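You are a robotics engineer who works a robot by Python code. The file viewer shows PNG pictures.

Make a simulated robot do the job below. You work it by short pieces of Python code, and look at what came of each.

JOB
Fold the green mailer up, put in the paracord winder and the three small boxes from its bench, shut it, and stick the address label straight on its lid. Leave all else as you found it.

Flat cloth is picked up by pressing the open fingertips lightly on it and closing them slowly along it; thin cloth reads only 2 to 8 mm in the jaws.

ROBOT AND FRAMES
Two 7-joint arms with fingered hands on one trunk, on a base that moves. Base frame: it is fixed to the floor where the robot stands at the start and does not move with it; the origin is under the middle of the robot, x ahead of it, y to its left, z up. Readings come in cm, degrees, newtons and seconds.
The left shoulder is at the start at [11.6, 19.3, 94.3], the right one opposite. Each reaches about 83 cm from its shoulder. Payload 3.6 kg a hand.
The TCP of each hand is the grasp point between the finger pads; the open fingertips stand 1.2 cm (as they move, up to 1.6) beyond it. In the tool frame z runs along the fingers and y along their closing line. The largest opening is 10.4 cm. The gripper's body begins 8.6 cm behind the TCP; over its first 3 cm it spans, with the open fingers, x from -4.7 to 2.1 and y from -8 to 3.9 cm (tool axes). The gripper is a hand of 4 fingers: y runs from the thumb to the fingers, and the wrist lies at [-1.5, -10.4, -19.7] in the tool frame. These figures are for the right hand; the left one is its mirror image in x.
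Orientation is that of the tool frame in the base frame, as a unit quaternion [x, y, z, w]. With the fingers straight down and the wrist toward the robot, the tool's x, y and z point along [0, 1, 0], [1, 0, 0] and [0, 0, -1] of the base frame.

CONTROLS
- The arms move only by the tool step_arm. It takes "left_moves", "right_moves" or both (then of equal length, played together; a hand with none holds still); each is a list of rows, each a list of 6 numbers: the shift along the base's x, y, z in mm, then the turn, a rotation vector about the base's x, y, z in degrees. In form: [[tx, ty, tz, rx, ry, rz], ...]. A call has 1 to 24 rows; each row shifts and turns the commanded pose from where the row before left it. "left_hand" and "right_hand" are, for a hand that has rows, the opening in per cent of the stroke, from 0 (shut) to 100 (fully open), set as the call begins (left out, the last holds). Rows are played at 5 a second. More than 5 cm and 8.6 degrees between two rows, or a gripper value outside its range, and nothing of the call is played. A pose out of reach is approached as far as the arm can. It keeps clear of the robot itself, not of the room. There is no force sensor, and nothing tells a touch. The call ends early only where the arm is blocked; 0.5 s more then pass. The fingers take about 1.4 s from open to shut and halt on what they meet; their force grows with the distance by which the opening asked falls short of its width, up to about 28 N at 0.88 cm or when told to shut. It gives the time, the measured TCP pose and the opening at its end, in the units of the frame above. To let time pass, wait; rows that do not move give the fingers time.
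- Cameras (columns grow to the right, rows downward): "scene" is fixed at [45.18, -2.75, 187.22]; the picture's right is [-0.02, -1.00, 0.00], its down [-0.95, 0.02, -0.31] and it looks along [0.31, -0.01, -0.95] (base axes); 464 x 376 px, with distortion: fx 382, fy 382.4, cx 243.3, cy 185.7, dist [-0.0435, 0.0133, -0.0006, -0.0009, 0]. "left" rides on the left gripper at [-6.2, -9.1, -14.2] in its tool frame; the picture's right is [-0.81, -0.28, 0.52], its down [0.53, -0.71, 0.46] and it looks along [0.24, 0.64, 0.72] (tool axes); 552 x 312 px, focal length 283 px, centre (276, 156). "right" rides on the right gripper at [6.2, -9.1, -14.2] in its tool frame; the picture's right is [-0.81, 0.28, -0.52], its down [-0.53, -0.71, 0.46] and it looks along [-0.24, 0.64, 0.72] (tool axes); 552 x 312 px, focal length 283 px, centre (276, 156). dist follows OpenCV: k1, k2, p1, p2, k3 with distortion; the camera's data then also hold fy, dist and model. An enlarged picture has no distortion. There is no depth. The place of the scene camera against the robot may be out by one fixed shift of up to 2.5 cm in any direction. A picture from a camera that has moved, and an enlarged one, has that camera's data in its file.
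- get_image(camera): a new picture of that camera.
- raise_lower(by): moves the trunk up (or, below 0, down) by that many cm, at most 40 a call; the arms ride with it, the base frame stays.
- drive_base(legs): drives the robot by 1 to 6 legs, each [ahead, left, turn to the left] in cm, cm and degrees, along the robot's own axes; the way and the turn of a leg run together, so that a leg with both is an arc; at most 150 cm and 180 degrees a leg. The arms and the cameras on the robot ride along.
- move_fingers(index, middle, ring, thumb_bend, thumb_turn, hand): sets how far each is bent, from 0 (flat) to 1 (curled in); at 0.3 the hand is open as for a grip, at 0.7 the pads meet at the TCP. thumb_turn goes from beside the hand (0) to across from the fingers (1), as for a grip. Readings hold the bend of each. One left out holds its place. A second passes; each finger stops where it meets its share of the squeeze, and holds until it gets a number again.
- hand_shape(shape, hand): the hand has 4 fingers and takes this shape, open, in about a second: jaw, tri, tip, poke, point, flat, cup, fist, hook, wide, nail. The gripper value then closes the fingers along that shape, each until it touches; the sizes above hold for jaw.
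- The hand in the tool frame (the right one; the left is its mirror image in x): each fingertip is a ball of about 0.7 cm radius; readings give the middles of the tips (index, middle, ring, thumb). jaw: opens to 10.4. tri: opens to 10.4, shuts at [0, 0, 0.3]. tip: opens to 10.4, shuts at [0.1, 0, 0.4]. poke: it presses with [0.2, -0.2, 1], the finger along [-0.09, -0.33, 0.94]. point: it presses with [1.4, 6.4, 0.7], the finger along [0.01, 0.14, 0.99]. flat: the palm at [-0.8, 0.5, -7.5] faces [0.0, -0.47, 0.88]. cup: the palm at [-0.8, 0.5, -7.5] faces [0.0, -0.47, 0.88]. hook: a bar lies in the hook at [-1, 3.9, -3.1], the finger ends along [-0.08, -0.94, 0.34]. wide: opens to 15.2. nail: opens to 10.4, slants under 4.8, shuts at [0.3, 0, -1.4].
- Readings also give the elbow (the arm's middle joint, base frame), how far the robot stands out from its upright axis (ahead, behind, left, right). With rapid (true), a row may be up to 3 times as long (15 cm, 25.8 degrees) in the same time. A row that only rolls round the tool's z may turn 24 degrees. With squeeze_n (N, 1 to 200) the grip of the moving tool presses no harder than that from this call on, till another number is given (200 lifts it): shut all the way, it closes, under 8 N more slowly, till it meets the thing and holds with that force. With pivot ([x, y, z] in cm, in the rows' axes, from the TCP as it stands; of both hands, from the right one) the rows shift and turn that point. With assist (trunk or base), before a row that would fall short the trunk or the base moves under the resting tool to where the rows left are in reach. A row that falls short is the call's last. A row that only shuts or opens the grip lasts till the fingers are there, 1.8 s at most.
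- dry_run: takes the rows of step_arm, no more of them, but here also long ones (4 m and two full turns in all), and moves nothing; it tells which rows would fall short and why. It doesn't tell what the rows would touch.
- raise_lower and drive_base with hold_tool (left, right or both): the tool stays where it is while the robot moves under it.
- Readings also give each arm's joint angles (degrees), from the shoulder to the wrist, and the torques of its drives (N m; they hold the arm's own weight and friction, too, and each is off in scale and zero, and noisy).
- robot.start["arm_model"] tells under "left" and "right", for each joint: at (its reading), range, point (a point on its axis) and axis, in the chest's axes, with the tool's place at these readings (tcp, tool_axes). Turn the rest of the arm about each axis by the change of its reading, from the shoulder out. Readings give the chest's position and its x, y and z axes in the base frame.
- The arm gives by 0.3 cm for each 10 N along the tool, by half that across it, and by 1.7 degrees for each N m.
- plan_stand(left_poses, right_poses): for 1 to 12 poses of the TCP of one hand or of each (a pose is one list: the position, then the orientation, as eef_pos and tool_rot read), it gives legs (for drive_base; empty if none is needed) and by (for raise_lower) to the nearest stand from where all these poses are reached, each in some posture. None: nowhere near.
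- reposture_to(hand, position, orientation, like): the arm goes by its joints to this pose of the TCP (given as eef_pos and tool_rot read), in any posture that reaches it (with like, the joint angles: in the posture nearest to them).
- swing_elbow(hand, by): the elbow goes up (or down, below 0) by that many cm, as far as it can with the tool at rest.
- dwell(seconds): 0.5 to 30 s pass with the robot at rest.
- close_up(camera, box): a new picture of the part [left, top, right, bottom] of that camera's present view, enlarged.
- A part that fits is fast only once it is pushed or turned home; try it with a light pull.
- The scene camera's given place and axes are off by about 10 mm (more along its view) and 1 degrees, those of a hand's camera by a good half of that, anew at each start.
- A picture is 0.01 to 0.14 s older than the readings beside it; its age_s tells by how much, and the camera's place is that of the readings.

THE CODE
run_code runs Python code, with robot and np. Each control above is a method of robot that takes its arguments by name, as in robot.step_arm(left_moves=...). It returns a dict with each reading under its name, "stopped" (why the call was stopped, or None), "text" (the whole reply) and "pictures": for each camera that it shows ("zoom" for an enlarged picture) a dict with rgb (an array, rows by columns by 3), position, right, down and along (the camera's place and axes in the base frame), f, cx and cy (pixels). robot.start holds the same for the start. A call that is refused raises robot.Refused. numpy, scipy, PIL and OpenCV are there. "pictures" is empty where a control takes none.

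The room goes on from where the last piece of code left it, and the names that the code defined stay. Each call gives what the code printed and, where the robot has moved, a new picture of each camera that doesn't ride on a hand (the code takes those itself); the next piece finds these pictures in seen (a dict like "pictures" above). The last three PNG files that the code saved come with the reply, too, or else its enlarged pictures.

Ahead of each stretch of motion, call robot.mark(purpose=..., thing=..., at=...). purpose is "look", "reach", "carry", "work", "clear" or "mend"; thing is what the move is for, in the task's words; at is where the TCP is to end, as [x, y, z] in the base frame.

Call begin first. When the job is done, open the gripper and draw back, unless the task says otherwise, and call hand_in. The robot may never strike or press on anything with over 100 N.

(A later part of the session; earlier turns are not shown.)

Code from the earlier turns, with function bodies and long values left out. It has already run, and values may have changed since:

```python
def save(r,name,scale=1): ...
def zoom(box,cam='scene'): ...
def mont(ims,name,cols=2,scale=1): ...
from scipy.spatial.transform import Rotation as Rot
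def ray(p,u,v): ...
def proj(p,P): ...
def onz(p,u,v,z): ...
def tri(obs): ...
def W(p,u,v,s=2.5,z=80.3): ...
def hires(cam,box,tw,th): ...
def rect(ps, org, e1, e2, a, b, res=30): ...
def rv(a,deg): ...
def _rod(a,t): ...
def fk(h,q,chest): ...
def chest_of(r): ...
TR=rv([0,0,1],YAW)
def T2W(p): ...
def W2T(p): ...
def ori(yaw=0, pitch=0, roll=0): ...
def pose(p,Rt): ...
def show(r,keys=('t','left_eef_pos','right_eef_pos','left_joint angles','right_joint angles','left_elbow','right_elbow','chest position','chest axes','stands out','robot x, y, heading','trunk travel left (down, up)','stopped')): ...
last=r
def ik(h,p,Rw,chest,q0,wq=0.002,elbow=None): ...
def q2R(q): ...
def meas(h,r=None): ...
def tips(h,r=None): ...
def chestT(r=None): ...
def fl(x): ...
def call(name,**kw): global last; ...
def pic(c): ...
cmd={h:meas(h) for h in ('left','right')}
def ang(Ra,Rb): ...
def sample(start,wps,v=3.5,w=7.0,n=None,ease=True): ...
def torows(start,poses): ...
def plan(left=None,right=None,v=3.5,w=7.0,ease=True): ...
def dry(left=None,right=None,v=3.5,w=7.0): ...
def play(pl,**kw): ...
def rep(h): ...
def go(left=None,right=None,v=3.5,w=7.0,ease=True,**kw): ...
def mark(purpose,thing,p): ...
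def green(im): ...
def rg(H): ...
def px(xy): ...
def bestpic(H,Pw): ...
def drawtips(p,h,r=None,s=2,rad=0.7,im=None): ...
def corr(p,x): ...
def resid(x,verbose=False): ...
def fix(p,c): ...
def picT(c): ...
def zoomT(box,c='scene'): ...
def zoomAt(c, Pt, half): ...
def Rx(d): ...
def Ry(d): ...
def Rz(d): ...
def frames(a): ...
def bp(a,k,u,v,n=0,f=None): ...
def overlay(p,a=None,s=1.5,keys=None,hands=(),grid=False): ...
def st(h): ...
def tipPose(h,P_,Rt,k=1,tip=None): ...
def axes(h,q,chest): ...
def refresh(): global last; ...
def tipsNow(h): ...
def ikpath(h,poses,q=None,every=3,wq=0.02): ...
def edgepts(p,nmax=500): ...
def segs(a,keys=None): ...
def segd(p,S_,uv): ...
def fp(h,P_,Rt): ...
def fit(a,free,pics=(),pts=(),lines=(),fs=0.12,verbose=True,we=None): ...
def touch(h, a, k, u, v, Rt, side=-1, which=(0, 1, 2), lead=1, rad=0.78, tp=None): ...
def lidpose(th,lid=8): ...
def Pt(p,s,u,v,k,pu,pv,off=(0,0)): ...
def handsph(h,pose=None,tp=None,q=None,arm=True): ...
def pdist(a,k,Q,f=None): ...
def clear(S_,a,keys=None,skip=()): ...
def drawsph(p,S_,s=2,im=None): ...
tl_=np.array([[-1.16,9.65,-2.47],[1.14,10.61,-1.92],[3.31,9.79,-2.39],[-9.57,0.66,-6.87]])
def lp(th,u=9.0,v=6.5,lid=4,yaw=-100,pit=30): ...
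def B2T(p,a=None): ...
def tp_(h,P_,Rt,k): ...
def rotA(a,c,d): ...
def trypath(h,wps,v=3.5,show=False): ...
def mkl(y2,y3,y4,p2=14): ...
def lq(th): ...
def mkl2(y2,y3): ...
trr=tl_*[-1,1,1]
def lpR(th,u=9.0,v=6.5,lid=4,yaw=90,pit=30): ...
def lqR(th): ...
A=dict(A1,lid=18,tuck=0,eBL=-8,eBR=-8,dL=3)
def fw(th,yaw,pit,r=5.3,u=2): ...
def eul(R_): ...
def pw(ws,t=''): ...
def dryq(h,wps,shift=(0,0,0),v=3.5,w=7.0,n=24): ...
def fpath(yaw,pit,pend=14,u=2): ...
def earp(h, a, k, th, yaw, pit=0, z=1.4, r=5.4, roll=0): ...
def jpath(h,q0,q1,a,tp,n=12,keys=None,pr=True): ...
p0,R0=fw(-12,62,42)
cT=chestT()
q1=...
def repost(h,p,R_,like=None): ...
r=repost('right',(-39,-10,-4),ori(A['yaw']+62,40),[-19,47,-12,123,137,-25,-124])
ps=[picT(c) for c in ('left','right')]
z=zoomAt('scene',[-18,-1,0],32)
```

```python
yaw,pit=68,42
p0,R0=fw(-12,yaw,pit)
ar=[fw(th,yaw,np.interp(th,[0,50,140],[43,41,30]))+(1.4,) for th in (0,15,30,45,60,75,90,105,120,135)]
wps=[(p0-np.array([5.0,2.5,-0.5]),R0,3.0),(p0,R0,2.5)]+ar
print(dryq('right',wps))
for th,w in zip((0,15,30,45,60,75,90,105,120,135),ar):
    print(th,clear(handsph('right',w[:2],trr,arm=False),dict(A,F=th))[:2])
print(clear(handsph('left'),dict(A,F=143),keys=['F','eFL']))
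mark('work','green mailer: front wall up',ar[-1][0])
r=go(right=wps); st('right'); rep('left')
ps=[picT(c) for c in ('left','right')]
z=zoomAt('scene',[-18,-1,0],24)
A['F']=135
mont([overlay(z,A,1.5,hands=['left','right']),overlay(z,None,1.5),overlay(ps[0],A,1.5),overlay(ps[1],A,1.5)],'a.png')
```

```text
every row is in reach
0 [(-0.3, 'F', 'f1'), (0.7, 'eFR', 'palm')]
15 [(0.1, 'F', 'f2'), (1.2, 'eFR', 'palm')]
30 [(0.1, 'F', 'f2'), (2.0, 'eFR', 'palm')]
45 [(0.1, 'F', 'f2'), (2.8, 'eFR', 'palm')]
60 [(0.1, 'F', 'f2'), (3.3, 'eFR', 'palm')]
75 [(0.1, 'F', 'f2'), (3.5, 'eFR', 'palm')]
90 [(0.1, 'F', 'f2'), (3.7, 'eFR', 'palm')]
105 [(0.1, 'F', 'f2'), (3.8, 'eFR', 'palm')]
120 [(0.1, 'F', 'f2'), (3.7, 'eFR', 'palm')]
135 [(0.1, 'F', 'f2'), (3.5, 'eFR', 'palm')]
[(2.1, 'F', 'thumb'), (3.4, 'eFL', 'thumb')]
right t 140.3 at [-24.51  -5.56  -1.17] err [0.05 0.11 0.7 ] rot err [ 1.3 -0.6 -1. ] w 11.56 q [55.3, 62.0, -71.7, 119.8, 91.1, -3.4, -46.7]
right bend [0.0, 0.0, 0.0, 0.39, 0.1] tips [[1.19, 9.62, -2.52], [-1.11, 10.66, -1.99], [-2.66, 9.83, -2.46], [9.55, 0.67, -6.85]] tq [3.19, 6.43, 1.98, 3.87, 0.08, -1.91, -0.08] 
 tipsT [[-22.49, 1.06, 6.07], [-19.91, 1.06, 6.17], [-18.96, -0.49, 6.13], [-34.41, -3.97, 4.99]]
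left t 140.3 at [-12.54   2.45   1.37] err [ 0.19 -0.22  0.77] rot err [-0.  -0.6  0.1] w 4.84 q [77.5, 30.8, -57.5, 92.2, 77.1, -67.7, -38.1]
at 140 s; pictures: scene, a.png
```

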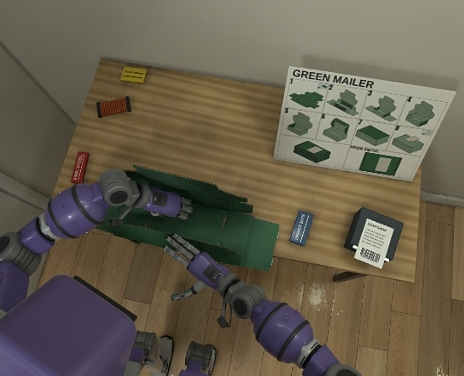

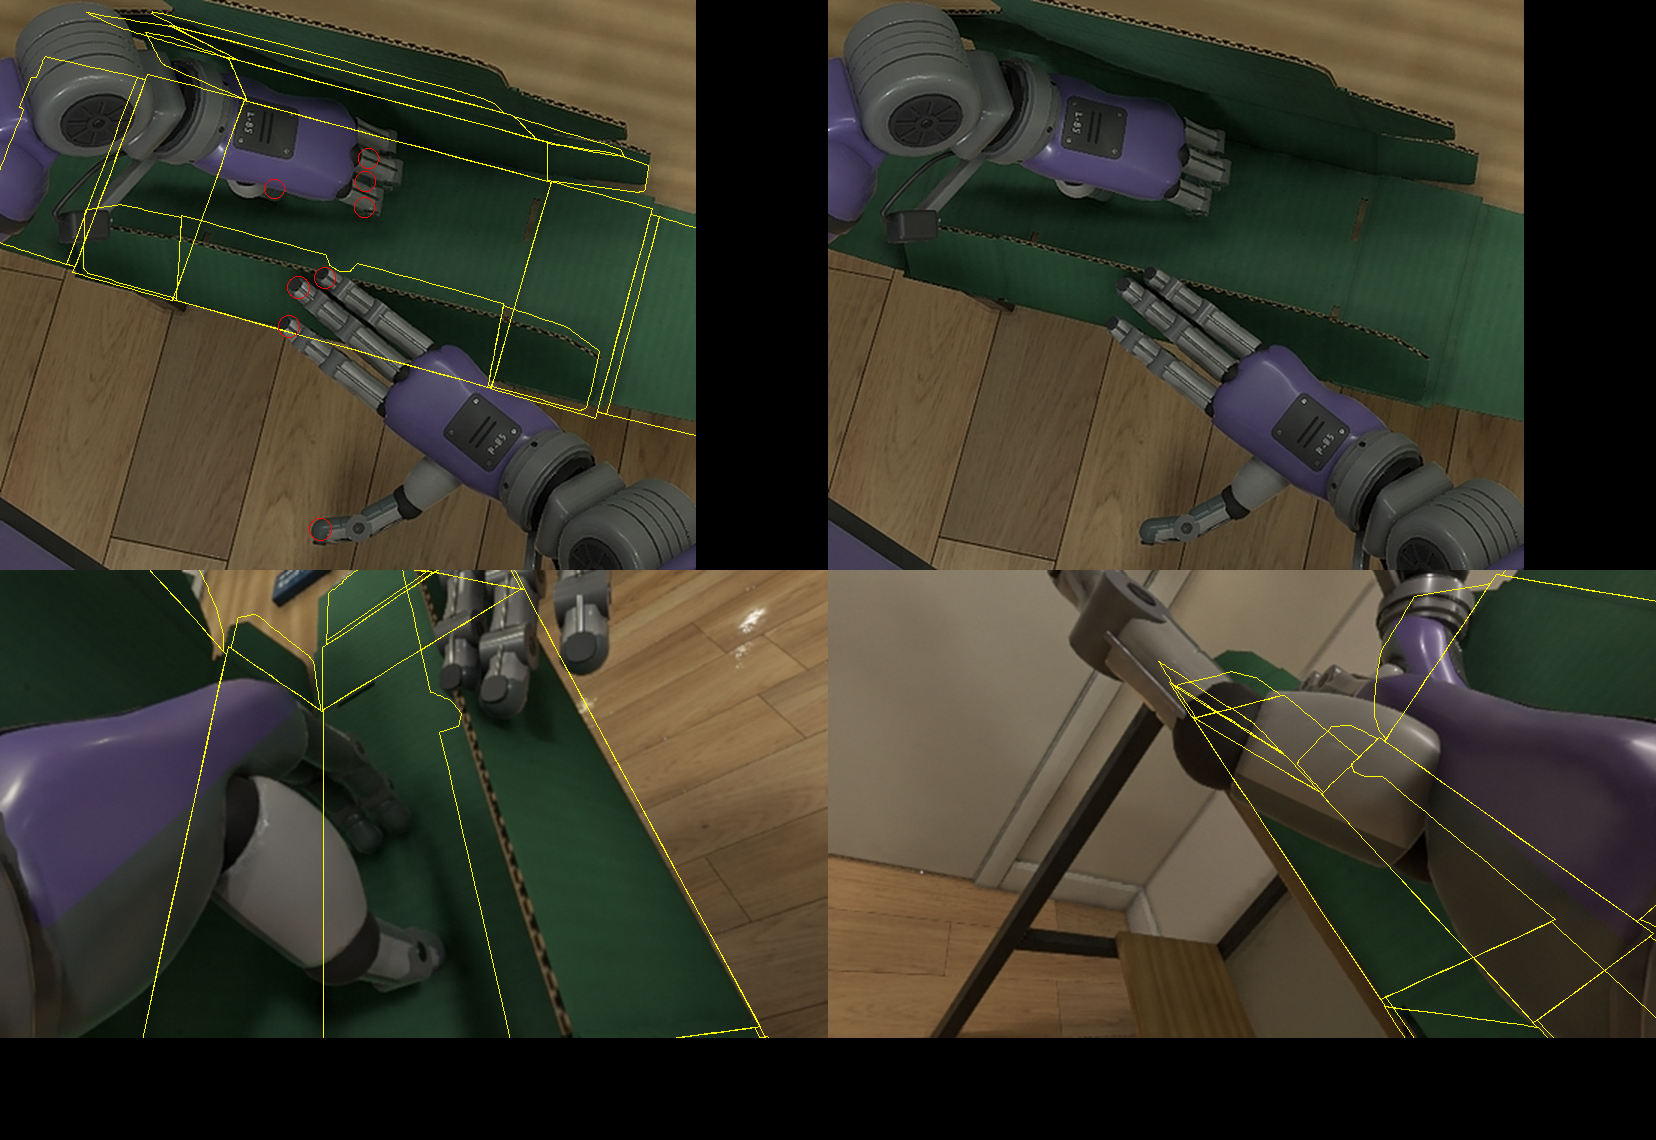

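```python
st('left')
A=fit(dict(A,F=122,B=76),['x','y','yaw','F','B','lid','eFR'],[z,ps[0]])
zl=zoomT([250,0,530,158],'left')
mont([overlay(z,A,1.5,hands=['left','right']),overlay(zl,A,1.5,hands=['right']),overlay(ps[0],A,1.5),overlay(zl,None,1.5)],'a.png')
def T2B(p,a=None):
    a=a or A; return (np.array(p,float)-[a['x'],a['y'],0])@Rz(a['yaw'])
print(T2B(tips('right')).round(2))
```

```text
left bend [0.51, 0.52, 0.52, 0.52, 1.0] tips [[-0.72, 3.22, 0.41], [1.14, 3.07, 0.32], [2.75, 3.11, -0.01], [0.03, -3.26, 0.29]] tq [6.83, 2.85, 3.5, 2.03, 0.09, -0.73, -0.1] 
 tipsT [[-12.9, -0.82, 0.96], [-11.07, -0.47, 1.07], [-9.47, -0.34, 1.41], [-12.86, 5.7, 1.08]]
{'x': -14.63, 'y': -1.27, 'yaw': -2.61, 'F': 119.77, 'B': 77.79, 'lid': 17.56, 'eFR': -1.52} median res 0.05 n 600
[[ -7.95   1.97   6.07]
 [ -5.38   2.09   6.17]
 [ -4.36   0.58   6.13]
 [-19.64  -3.6    4.99]]
at 140 s; pictures: a.png
```

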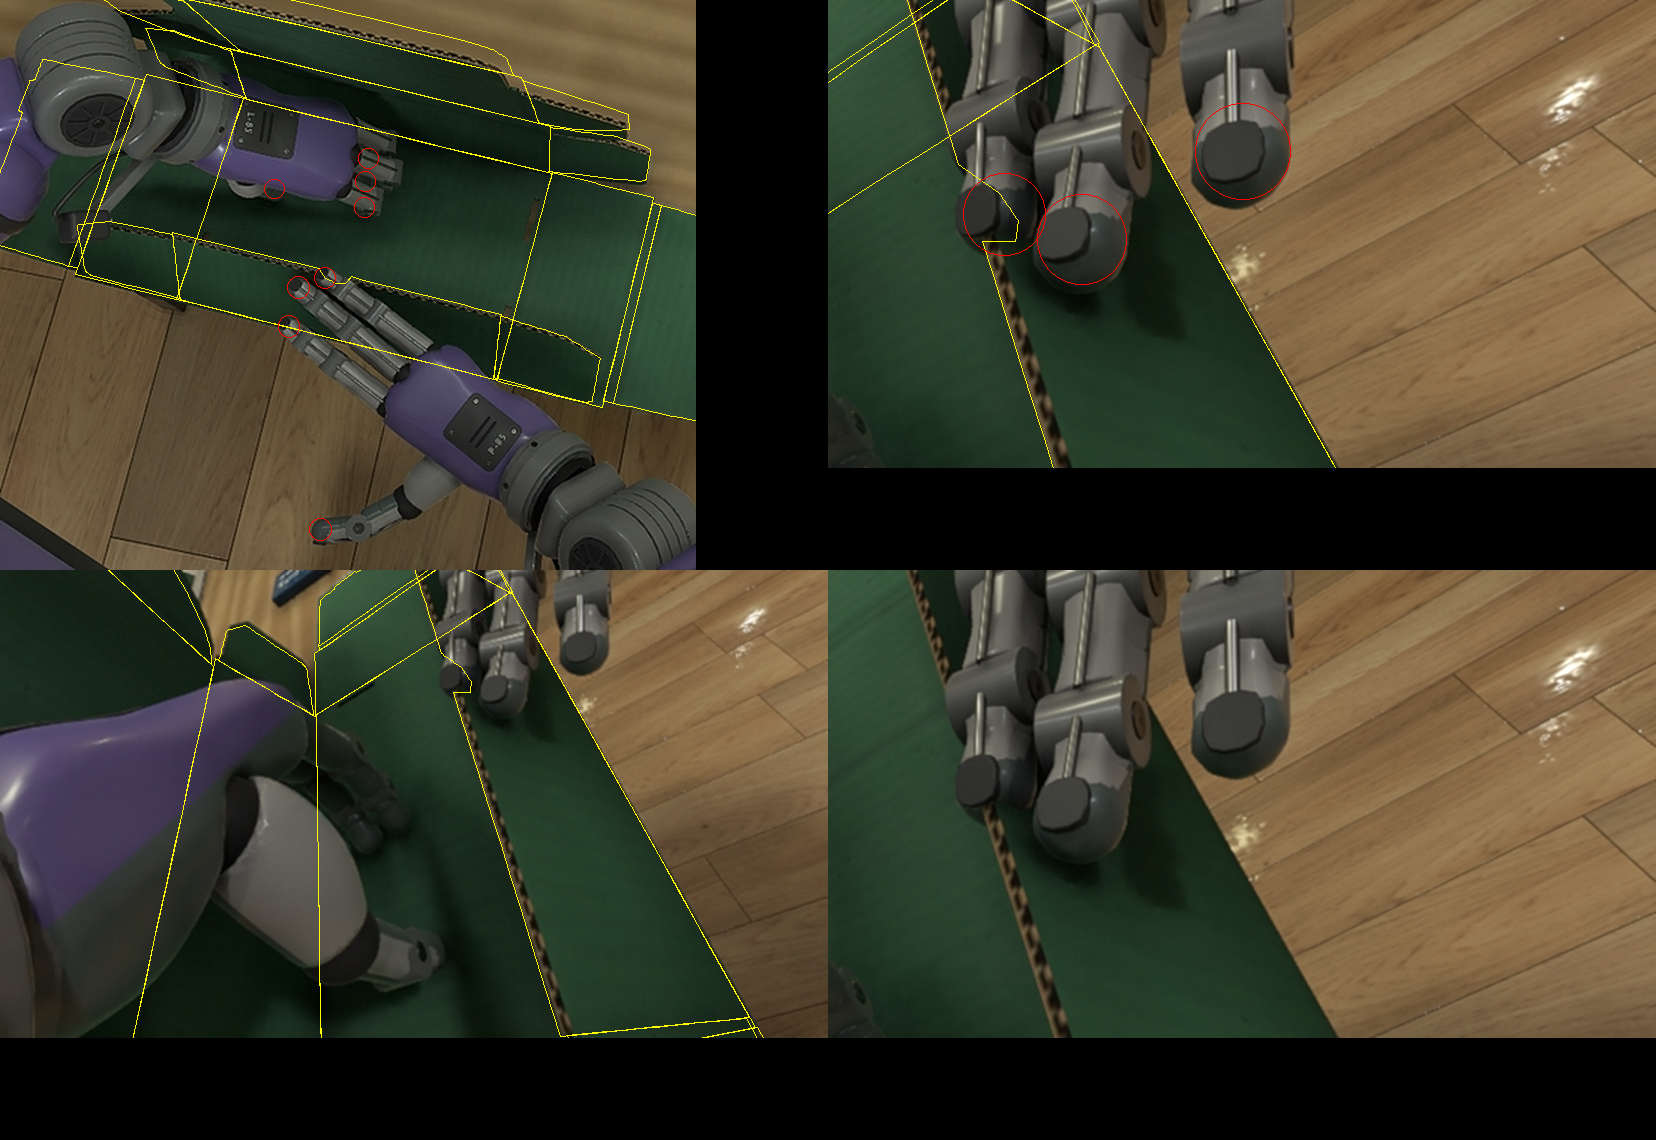

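```python
def dB(d): return Rz(A['yaw'])@np.array(d,float)
c0,Rc=cmd['right']
def rel(da,r): 
    t=np.radians(63.1-da); return c0+dB([r*np.cos(t)-3.11,0,r*np.sin(t)-6.13])
mark('work','green mailer: crease front wall',rel(19,6.7))
r=go(right=[(rel(7,6.8),Rc,0.9),(rel(14,6.75),Rc,0.8),(rel(19,6.7),Rc,0.6)],ease=False); st('right'); rep('left')
ps=[picT(c) for c in ('left','right')]
z=zoomAt('scene',[-18,-1,0],24)
A=fit(dict(A,F=137),['x','y','yaw','F','B','lid','eFR'],[z,ps[0]])
mont([overlay(z,A,1.5,hands=['left','right']),overlay(z,None,1.5),overlay(ps[0],A,1.5),overlay(ps[0],None,1.5)],'a.png')
```

```text
right t 141.4 at [-22.79  -5.84  -2.9 ] err [ 0.08 -0.09  0.43] rot err [ 1.1 -0.5 -0.8] w 11.56 q [48.5, 57.6, -61.8, 114.5, 103.3, -9.7, -61.6]
right bend [0.0, 0.0, 0.0, 0.39, 0.1] tips [[1.19, 9.62, -2.52], [-0.97, 10.72, -2.01], [-2.68, 10.01, -2.71], [9.55, 0.67, -6.85]] tq [4.64, 4.57, 4.38, 4.9, 0.22, -1.02, 0.01] 
 tipsT [[-20.77, 0.81, 4.31], [-18.3, 0.91, 4.46], [-17.21, -0.72, 4.68], [-32.68, -4.26, 3.27]]
left t 141.4 at [-12.58   2.4    1.38] err [ 0.15 -0.27  0.78] rot err [-0.2 -0.5  0. ] w 4.8 q [77.4, 30.9, -57.4, 92.2, 77.3, -67.7, -38.3]
{'x': -14.65, 'y': -1.21, 'yaw': -2.6, 'F': 136.6, 'B': 79.37, 'lid': 15.15, 'eFR': -3.93} median res 0.041 n 600
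at 141 s; pictures: scene, a.png
```

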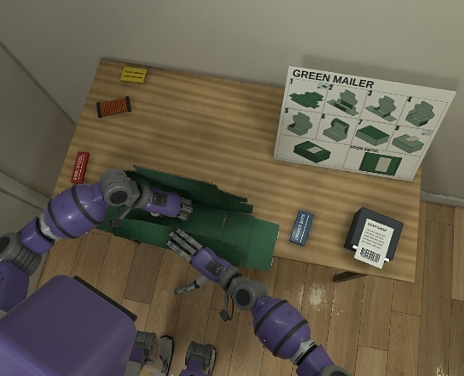

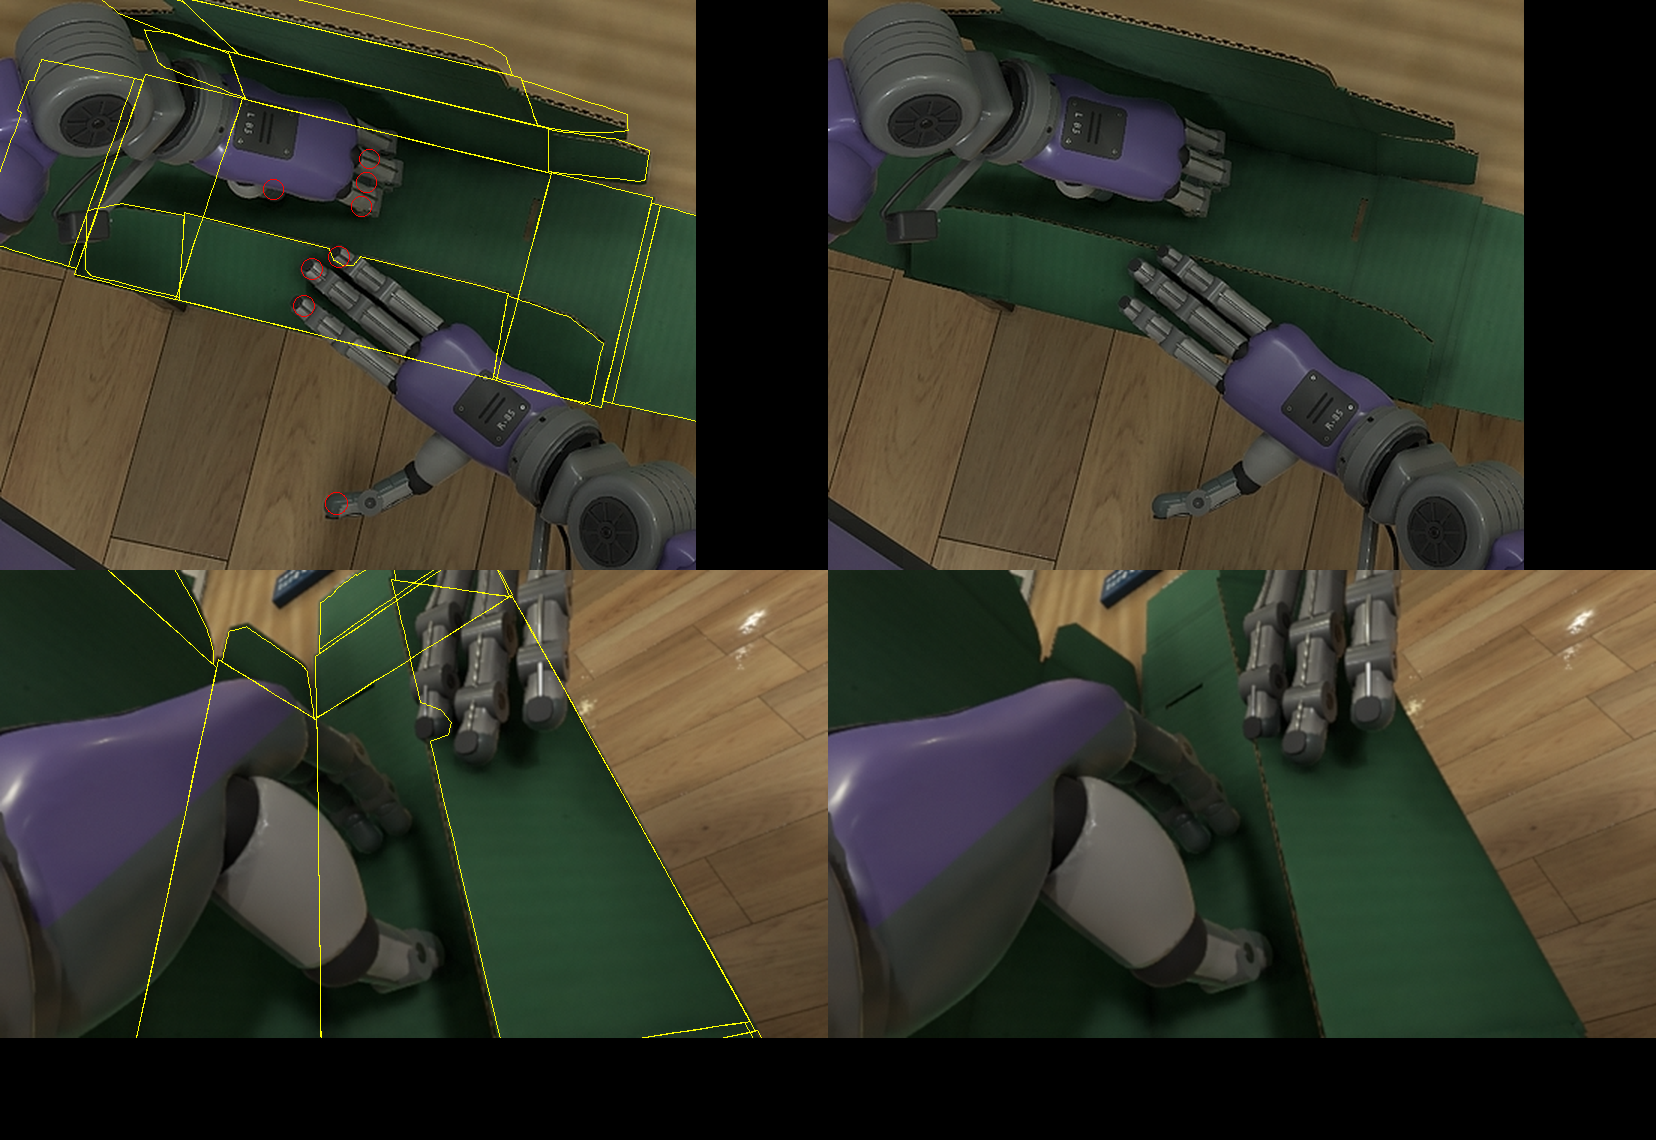

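```python
pre=fp('right',B2T([-12.0,-15.0,4.0]),ori(A['yaw']+88,12))
wps=[(rel(26,6.6),Rc,0.5),(rel(26.5,6.6),Rc,0.1),(rel(10,6.75),Rc,1.3),(rel(-10,6.8),Rc,1.8),(rel(-35,6.8),Rc,2.2),(rel(-62,6.9),Rc,2.5),(rel(-62,6.9)+dB([-1.5,-8,1.5]),ori(A['yaw']+76,22)),pre]
print(dryq('right',wps)); Q=trypath('right',wps)
for p,R_ in sample(cmd['right'],wps)[-7:]: print(clear(handsph('right',(p,R_),trr,arm=False),dict(A,F=76))[:2])
A2=dict(A,F=80)
eF=[earp('right',A2,'eFR',th,100) for th in (-25,10,35,60,85,110,128,140)]
eB=[earp('right',A2,'eBR',th,78) for th in (-25,10,35,60,85,110,128,140)]
print(dryq('right',wps+eF+[(eB[0][0]+[0,-5,0],eB[0][1])]+eB))
```

```text
every row is in reach
right n 15 maxerr 0.2 at 9 maxstep [ 9.  7.  7.  5. 23.  8. 22.] min [ 27.  56. -66. 112.  65. -48. -89.] max [ 51.  83. -35. 130. 126.  -8. -31.] end [ 33.  82. -35. 112. 126. -48. -89.]
[(2.0, 'F', 'f2'), (4.5, 'eFR', 'palm')]
[(2.9, 'F', 'f2'), (4.4, 'eFR', 'f2')]
[(3.3, 'F', 'f2'), (3.8, 'eFR', 'f2')]
[(2.5, 'F', 'f2'), (2.5, 'eFR', 'f2')]
[(1.3, 'eFR', 'f2'), (1.7, 'F', 'f2')]
[(0.3, 'eFR', 'f2'), (2.9, 'F', 'f2')]
[(-0.1, 'eFR', 'f2'), (4.1, 'F', 'f2')]
every row is in reach
at 141 s; pictures: scene
```

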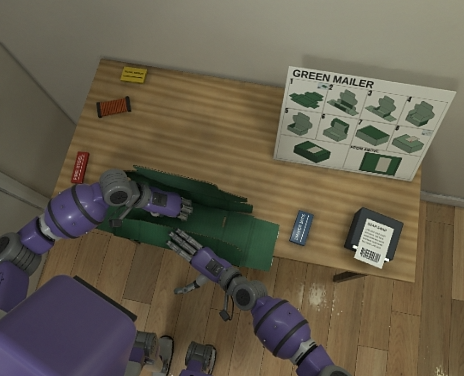

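```python
pre=fp('right',B2T([-13.8,-16.5,3.0]),ori(A['yaw']+90,10))
wps[-1]=pre
mark('work','green mailer: crease front wall, then on to its right ear',pre[0])
r=go(right=wps); st('right'); rep('left')
ps=[picT(c) for c in ('left','right')]
z=zoomAt('scene',[-16,-3,0],24)
A=fit(dict(A,F=80,eFR=0),['x','y','yaw','F','B','lid','eFR','eBR'],[z,ps[0]])
mont([overlay(z,A,1.5,hands=['left','right']),overlay(ps[1],A,1.5),overlay(ps[0],A,1.5),overlay(ps[0],None,1.5)],'a.png')
```

```text
right t 146.1 at [-30.57 -27.14  -0.75] err [ 0.18 -0.09 -0.09] rot err [-0.2 -0.1 -0. ] w 11.56 q [133.3, 86.0, -143.2, 112.5, -43.7, 43.1, 80.0]
right bend [0.0, 0.0, 0.0, 0.39, 0.1] tips [[1.19, 9.62, -2.52], [-1.04, 10.73, -2.06], [-3.37, 9.77, -2.41], [9.55, 0.67, -6.85]] tq [4.8, -3.81, 7.0, 2.21, 0.6, 0.05, 0.11] 
 tipsT [[-31.35, -18.05, 3.38], [-29.07, -16.98, 3.12], [-26.79, -18.09, 3.3], [-40.14, -27.21, 6.1]]
left t 146.1 at [-12.58   2.46   1.3 ] err [ 0.15 -0.22  0.7 ] rot err [-0.1 -0.4  0. ] w 4.82 q [77.6, 30.9, -57.4, 92.5, 77.3, -68.0, -37.9]
{'x': -14.79, 'y': -1.66, 'yaw': -2.69, 'F': 74.2, 'B': 76.04, 'lid': 19.52, 'eFR': -0.3, 'eBR': -8.62} median res 0.05 n 600
at 146 s; pictures: scene, a.png
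```

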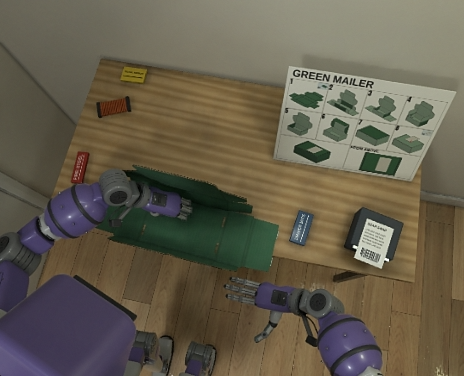

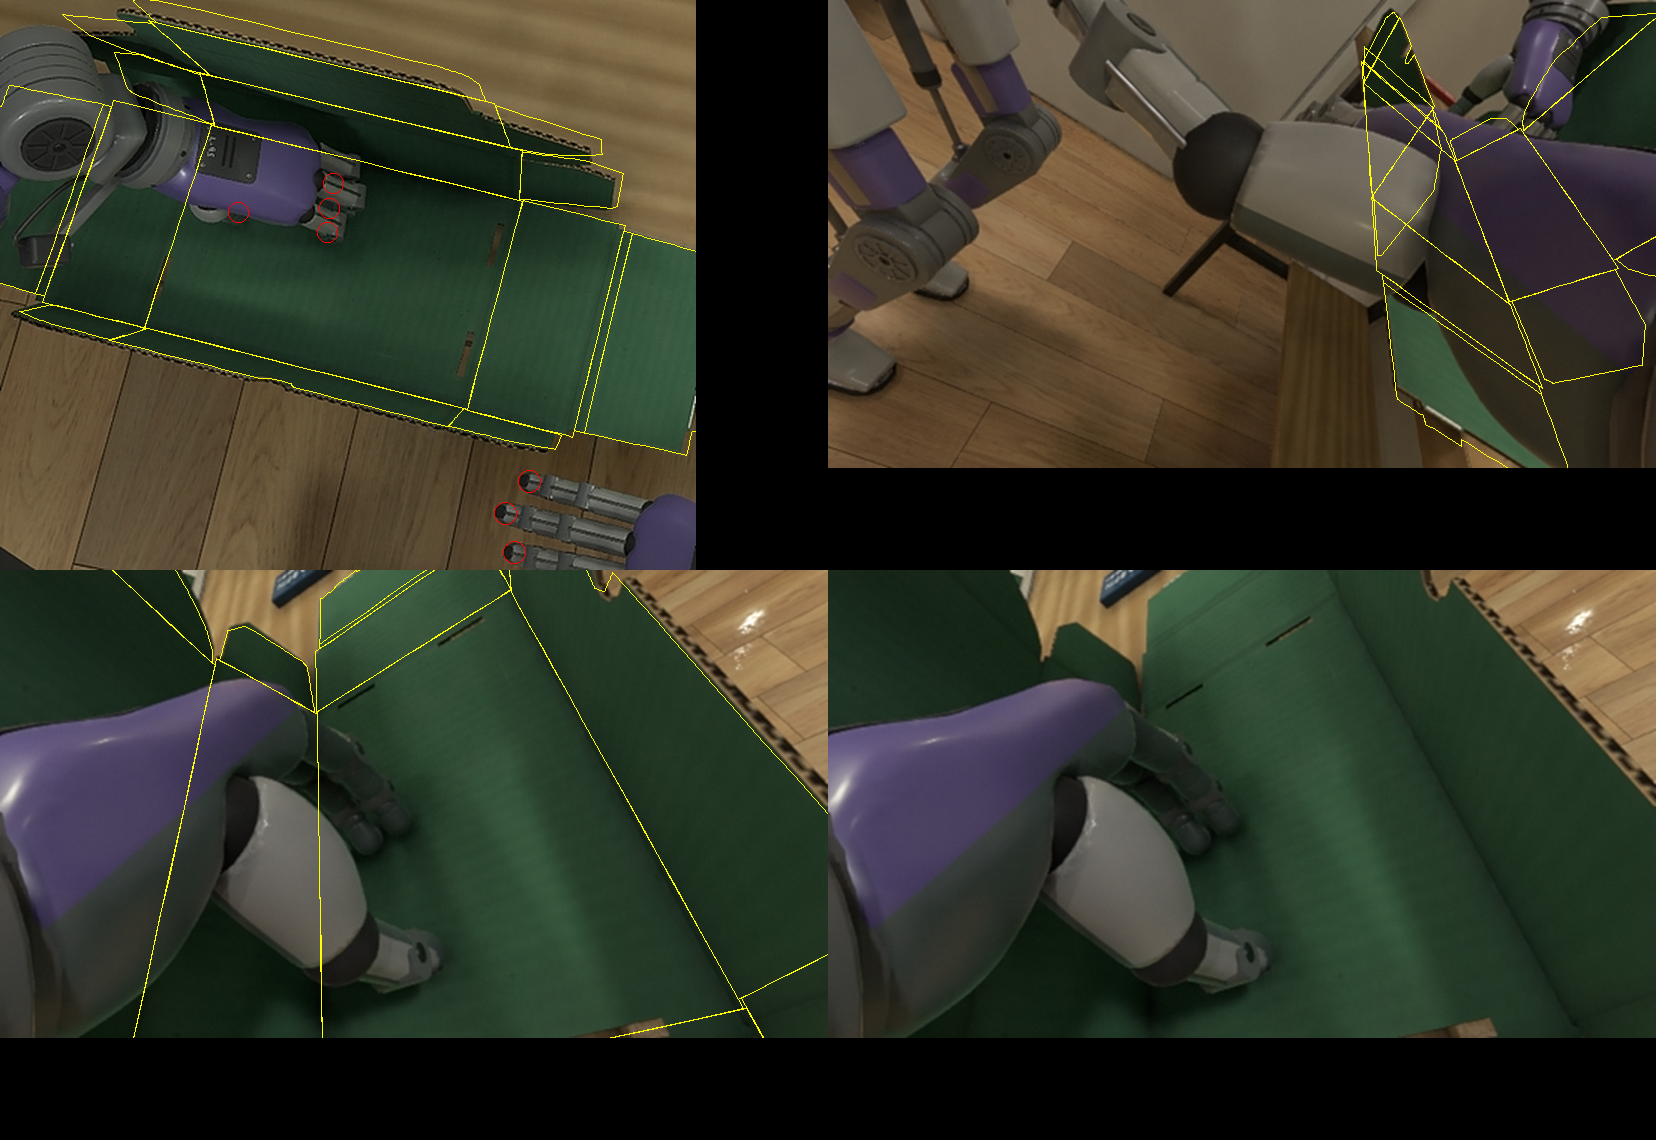

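```python
A['y']=-1.25; A['x']=-14.72
def earp(h,a,k,th,yaw,pit=0,u=2.2,r=5.4,roll=0):
    tp=trr if h=='right' else tl_
    R_=ori(a['yaw']+yaw,pit,roll); b=dict(a,**{k:th}); o,U,V,N=frames(b)[k]; T_=np.array(tp)[:3]@R_.T
    d=T_@N; wgt=np.exp((d-d.max())/0.35); wgt/=wgt.sum(); c=wgt@T_
    p=o+V*r+U*u-c; p=p-N*(0.8+((p+T_)@N-o@N).max())
    return p,R_
ths=(-8,12,35,60,85,105,122,135,143)
Fs=(75,80,82,80,77,75,74,74,74)
eF=[earp('right',dict(A,F=f),'eFR',th,np.interp(th,[0,90,143],[92,98,104]),pit=np.interp(th,[0,60],[6,0]))+(1.5 if th<130 else 0.9,) for th,f in zip(ths,Fs)]
for th,f,w in zip(ths,Fs,eF):
    print(th,w[0].round(1),T2B(w[0]+w[1]@trr[1]).round(1),clear(handsph('right',w[:2],trr,arm=False),dict(A,eFR=th,F=f))[:4])
eB=[earp('right',A,'eBR',th,78) for th in (-25,10,35,60,85,110,128,140)]
print(dryq('right',eF)); Q=trypath('right',eF)
print(dryq('right',eF+[eF[3],(eB[0][0]+[0,-5,0],eB[0][1])]+eB))
```

```text
-8 [-28.4 -26.7  -1.6] [-11.7 -15.7   1.4] [(-0.5, 'eFR', 'f2'), (1.9, 'oR', 'f2'), (3.0, 'sR', 'f2'), (3.3, 'iR', 'f2')]
12 [-26.3 -27.2  -0.9] [ -9.7 -16.    1.9] [(0.1, 'eFR', 'f2'), (1.5, 'oR', 'f2'), (2.4, 'sR', 'f2'), (2.8, 'iR', 'f2')]
35 [-23.8 -26.9  -0.3] [ -7.6 -15.5   2.1] [(0.1, 'eFR', 'f2'), (1.4, 'oR', 'f1'), (3.0, 'sR', 'f2'), (3.4, 'iR', 'f2')]
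60 [-21.5 -25.9   0.6] [ -5.6 -14.2   2.5] [(0.1, 'eFR', 'f2'), (1.8, 'oR', 'f1'), (3.0, 'F', 'f1'), (3.0, 'base', 'f1')]
85 [-18.9 -24.2   1.3] [ -3.4 -12.5   3.2] [(0.1, 'eFR', 'f1'), (2.5, 'oR', 'f1'), (2.6, 'base', 'f1'), (2.9, 'F', 'f0')]
105 [-17.7 -22.4   1.6] [ -2.7 -10.6   3.5] [(0.1, 'eFR', 'f1'), (2.7, 'base', 'f1'), (2.9, 'oR', 'f1'), (3.0, 'F', 'f0')]
122 [-17.1 -20.5   1.4] [-2.5 -8.7  3.4] [(0.1, 'eFR', 'f1'), (2.6, 'base', 'f1'), (3.1, 'F', 'f0'), (3.4, 'oR', 'f0')]
135 [-16.7 -18.9   1.1] [-2.5 -7.1  3. ] [(0.1, 'eFR', 'f0'), (2.3, 'base', 'f1'), (3.1, 'F', 'f0'), (3.9, 'oR', 'f0')]
143 [-16.7 -18.    0.9] [-2.6 -6.3  2.8] [(0.1, 'eFR', 'f0'), (2.0, 'base', 'f1'), (2.9, 'F', 'f0'), (4.1, 'oR', 'f0')]
every row is in reach
right n 16 maxerr 0.0 at 6 maxstep [3. 4. 3. 2. 1. 2. 2.] min [ 118.   53. -141.   93.  -49.   41.   81.] max [ 131.   84. -118.  112.  -44.   50.   95.] end [ 118.   53. -118.   93.  -49.   50.   95.]
every row is in reach
at 146 s; pictures: scene
```

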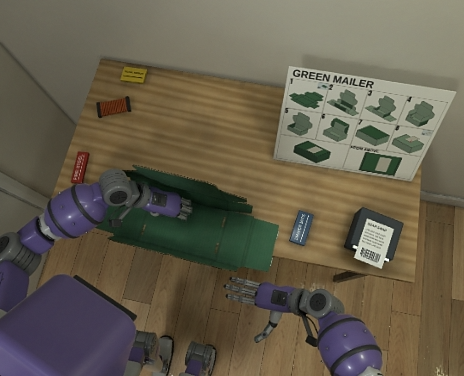

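```python
mark('work','green mailer: right front ear in',eF[-1][0])
r=go(right=eF); st('right'); rep('left')
ps=[picT(c) for c in ('left','right')]
z=zoomAt('scene',[-16,-6,0],18)
mont([overlay(z,dict(A,eFR=143),1.5,hands=['left','right']),overlay(z,None,1.5),overlay(ps[0],dict(A,eFR=143),1.5),overlay(ps[0],None,1.5)],'a.png')
```

```text
right t 149.8 at [-16.62 -18.02   0.78] err [ 0.06  0.03 -0.1 ] rot err [ 0.1  0.1 -0.2] w 11.6 q [117.3, 52.5, -116.8, 92.6, -49.5, 50.5, 95.2]
right bend [0.0, 0.0, 0.0, 0.39, 0.1] tips [[1.23, 9.65, -2.38], [-0.99, 10.76, -2.04], [-3.3, 9.74, -2.48], [9.55, 0.67, -6.85]] tq [9.78, -0.01, 8.28, 1.34, 0.68, -0.2, 0.1] 
 tipsT [[-19.69, -8.79, 3.18], [-17.72, -7.27, 2.84], [-15.26, -7.83, 3.27], [-26.11, -19.21, 7.65]]
left t 149.8 at [-12.58   2.44   1.3 ] err [ 0.15 -0.24  0.7 ] rot err [-0.4 -0.3  0.1] w 4.54 q [77.2, 30.9, -57.4, 92.2, 77.4, -67.5, -38.3]
at 150 s; pictures: scene, a.png
```

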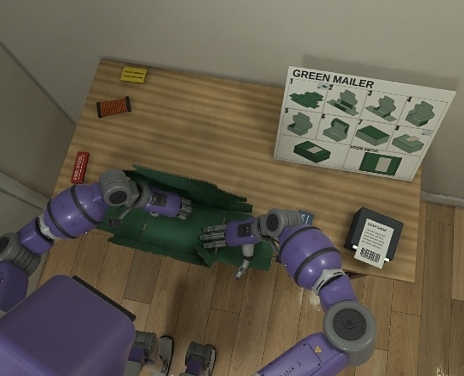

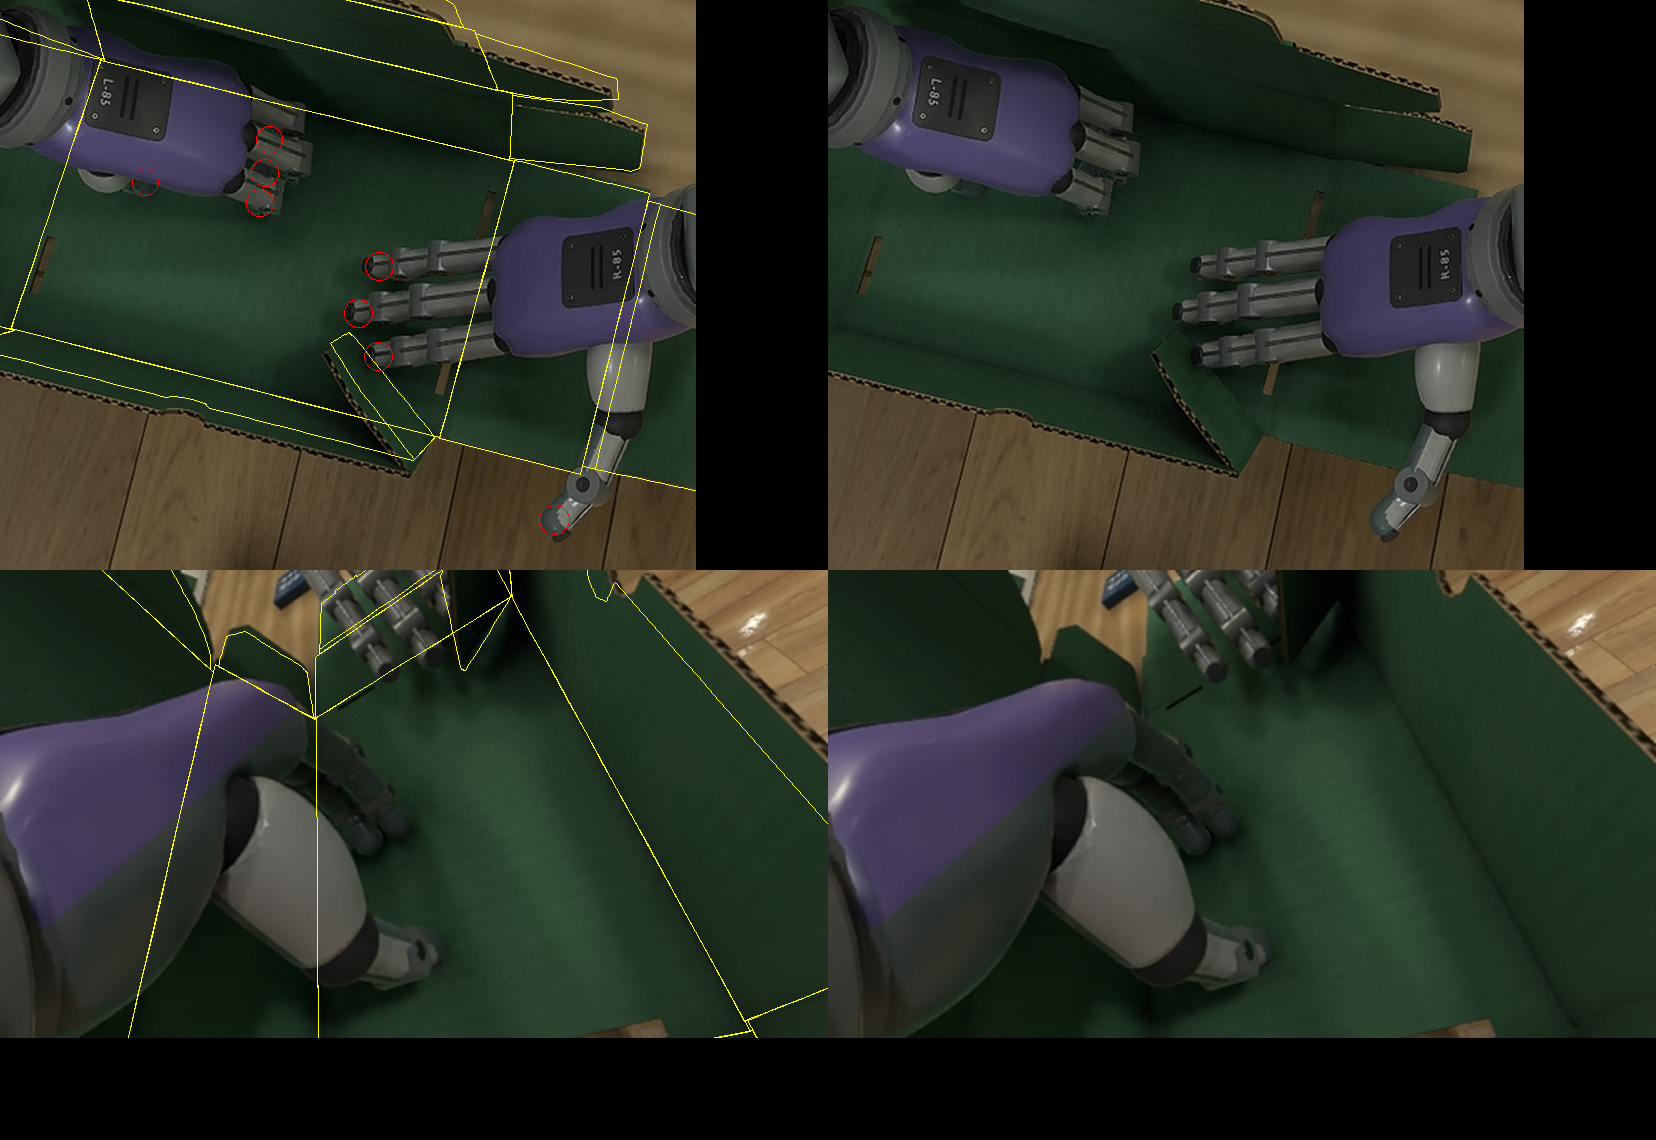

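```python
A1=fit(dict(A,F=67,eFR=141),['F','eFR'],[z,ps[0]])
A.update(eFR=76)
ths=(-22,-5,15,35,60,85,105,122,135,144)
eB=[earp('right',A,'eBR',th,np.interp(th,[0,90,143],[88,80,74]),pit=np.interp(th,[0,60],[4,0]),r=5.0)+(1.6 if th<130 else 0.9,) for th in ths]
for th,w in zip(ths,eB):
    print(th,w[0].round(1),T2B(w[0]+w[1]@trr[1]).round(1),clear(handsph('right',w[:2],trr,arm=False),dict(A,eBR=max(th,-8)))[:4])
Rm=ori(A['yaw']+95,2)
tr=[fp('right',B2T([-1.8,-10,3.4]),Rm)+(1.8,),fp('right',B2T([-0.5,-15.5,3.4]),Rm)+(2.5,),fp('right',B2T([4,-20.3,3.0]),ori(A['yaw']+90,4)),fp('right',B2T([12.5,-20.3,2.6]),ori(A['yaw']+88,4))]
for p,R_ in sample(cmd['right'],tr+eB[:1]): print(T2B(p+R_@trr[1]).round(1),clear(handsph('right',(p,R_),trr,arm=False),A)[:2])
print(dryq('right',tr+eB)); Q=trypath('right',tr+eB)
```

```text
{'F': 69.23, 'eFR': 147.51} median res 0.097 n 600
-22 [ -4.5 -26.9  -1.6] [ 12.9 -14.7   1.1] [(0.4, 'eBR', 'f0'), (2.7, 'oR', 'f0'), (3.8, 'sR', 'f0'), (4.0, 'iR', 'f0')]
-5 [ -5.9 -27.4  -1.3] [ 11.5 -15.3   1.4] [(-0.5, 'eBR', 'f0'), (1.8, 'oR', 'f0'), (2.9, 'sR', 'f0'), (3.2, 'iR', 'f0')]
15 [ -7.8 -27.5  -0.7] [  9.8 -15.5   1.8] [(0.1, 'eBR', 'f0'), (1.5, 'oR', 'f0'), (2.6, 'sR', 'f0'), (3.0, 'iR', 'f0')]
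35 [ -9.8 -27.   -0. ] [  8.2 -15.1   2.2] [(0.1, 'eBR', 'f0'), (1.5, 'oR', 'f1'), (3.1, 'B', 'f1'), (3.2, 'sR', 'f0')]
60 [-12.  -25.8   0.7] [  6.3 -14.    2.6] [(0.1, 'eBR', 'f0'), (1.9, 'oR', 'f1'), (2.5, 'B', 'f1'), (2.9, 'base', 'f1')]
85 [-14.8 -24.    1.3] [  3.9 -12.5   3.2] [(0.1, 'eBR', 'f1'), (2.2, 'eFR', 'f0'), (2.4, 'oR', 'f1'), (2.6, 'base', 'f1')]
105 [-16.  -22.1   1.4] [  3.  -10.7   3.3] [(0.1, 'eBR', 'f1'), (1.3, 'eFR', 'f0'), (2.6, 'base', 'f1'), (2.7, 'B', 'f2')]
122 [-16.5 -20.1   1.2] [ 2.7 -8.9  3.1] [(0.1, 'eBR', 'f1'), (0.9, 'eFR', 'f0'), (2.4, 'base', 'f1'), (2.9, 'B', 'f2')]
135 [-16.7 -18.6   0.9] [ 2.7 -7.5  2.9] [(0.1, 'eBR', 'f2'), (0.7, 'eFR', 'f0'), (2.1, 'base', 'f1'), (2.5, 'F', 'thumb')]
144 [-16.6 -17.7   0.7] [ 2.9 -6.6  2.7] [(0.1, 'eBR', 'f2'), (0.6, 'eFR', 'f0'), (1.4, 'F', 'thumb'), (1.9, 'base', 'f1')]
[-2.4 -7.1  3. ] [(-0.5, 'eFR', 'f0'), (2.2, 'base', 'f1')]
[-2.  -8.9  3.3] [(-0.6, 'eFR', 'f0'), (2.5, 'base', 'f1')]
[ -1.6 -10.9   3.5] [(-0.4, 'eFR', 'f0'), (2.7, 'base', 'f1')]
[ -1.  -13.3   3.5] [(-0.1, 'eFR', 'f1'), (2.7, 'oR', 'f1')]
[ -0.1 -15.8   3.4] [(2.4, 'eFR', 'f1'), (2.7, 'oR', 'f1')]
[  2.5 -18.6   3.2] [(2.4, 'oR', 'f1'), (2.4, 'sR', 'f1')]
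[  5.6 -20.2   3. ] [(2.2, 'iR', 'f1'), (2.3, 'sR', 'f1')]
[  9.3 -20.2   2.8] [(1.4, 'eBR', 'f1'), (2.5, 'iR', 'f0')]
[ 12.5 -20.1   2.6] [(2.3, 'eBR', 'f0'), (3.7, 'iR', 'f0')]
[ 12.6 -18.5   2.2] [(1.0, 'eBR', 'f0'), (3.1, 'oR', 'f0')]
[ 12.7 -17.    1.7] [(0.6, 'eBR', 'f0'), (2.9, 'oR', 'f0')]
[ 12.8 -15.5   1.3] [(0.4, 'eBR', 'f0'), (2.7, 'oR', 'f0')]
[ 12.9 -14.7   1.1] [(0.3, 'eBR', 'f0'), (2.7, 'oR', 'f0')]
every row is in reach
right n 26 maxerr 0.1 at 8 maxstep [ 3.  9.  2. 17.  4.  7.  6.] min [ 104.   41. -117.   38.  -73.   31.   74.] max [ 117.   64. -104.  106.  -34.   74.  138.] end [ 117.   60. -117.  106.  -73.   31.  138.]
at 150 s; pictures: scene
```

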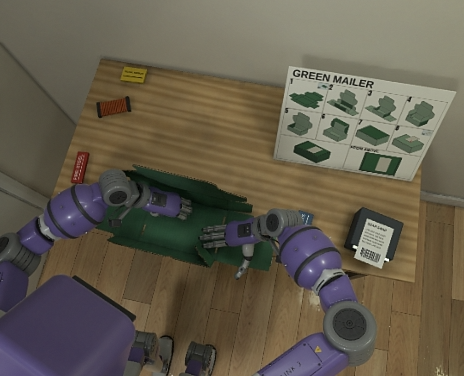

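```python
mark('work','green mailer: right back ear in',eB[-1][0])
r=go(right=tr+eB); st('right'); rep('left')
ps=[picT(c) for c in ('left','right')]
z=zoomAt('scene',[-14,-7,0],18)
A1=fit(dict(A,eBR=143,B=74),['F','eFR','B','eBR','lid'],[z,ps[0]])
mont([overlay(z,A1,1.5,hands=['left','right']),overlay(z,None,1.5),overlay(ps[0],A1,1.5),overlay(ps[1],None,1.5)],'a.png')
```

```text
right t 156.2 at [-16.63 -17.76   0.78] err [-0.02 -0.08  0.03] rot err [-0.  -0.2 -0. ] w 11.61 q [123.3, 58.6, -125.5, 106.4, -67.8, 27.3, 135.2]
right bend [0.0, 0.0, 0.0, 0.39, 0.1] tips [[1.15, 9.59, -2.5], [-1.12, 10.55, -1.98], [-3.28, 9.79, -2.46], [9.55, 0.67, -6.85]] tq [9.52, -1.34, 8.73, 1.28, 0.42, -0.94, 0.06] 
 tipsT [[-14.65, -8.31, 3.29], [-12.19, -8.13, 2.78], [-10.39, -9.54, 3.26], [-25.49, -14.06, 7.59]]
left t 156.2 at [-12.58   2.46   1.27] err [ 0.15 -0.22  0.67] rot err [-0.3 -0.2  0.1] w 4.73 q [77.4, 30.9, -57.3, 92.2, 77.6, -67.8, -38.3]
{'F': 66.64, 'eFR': 84.3, 'B': 74.74, 'eBR': 143.0, 'lid': 19.54} median res 0.07 n 539
at 157 s; pictures: scene, a.png
```

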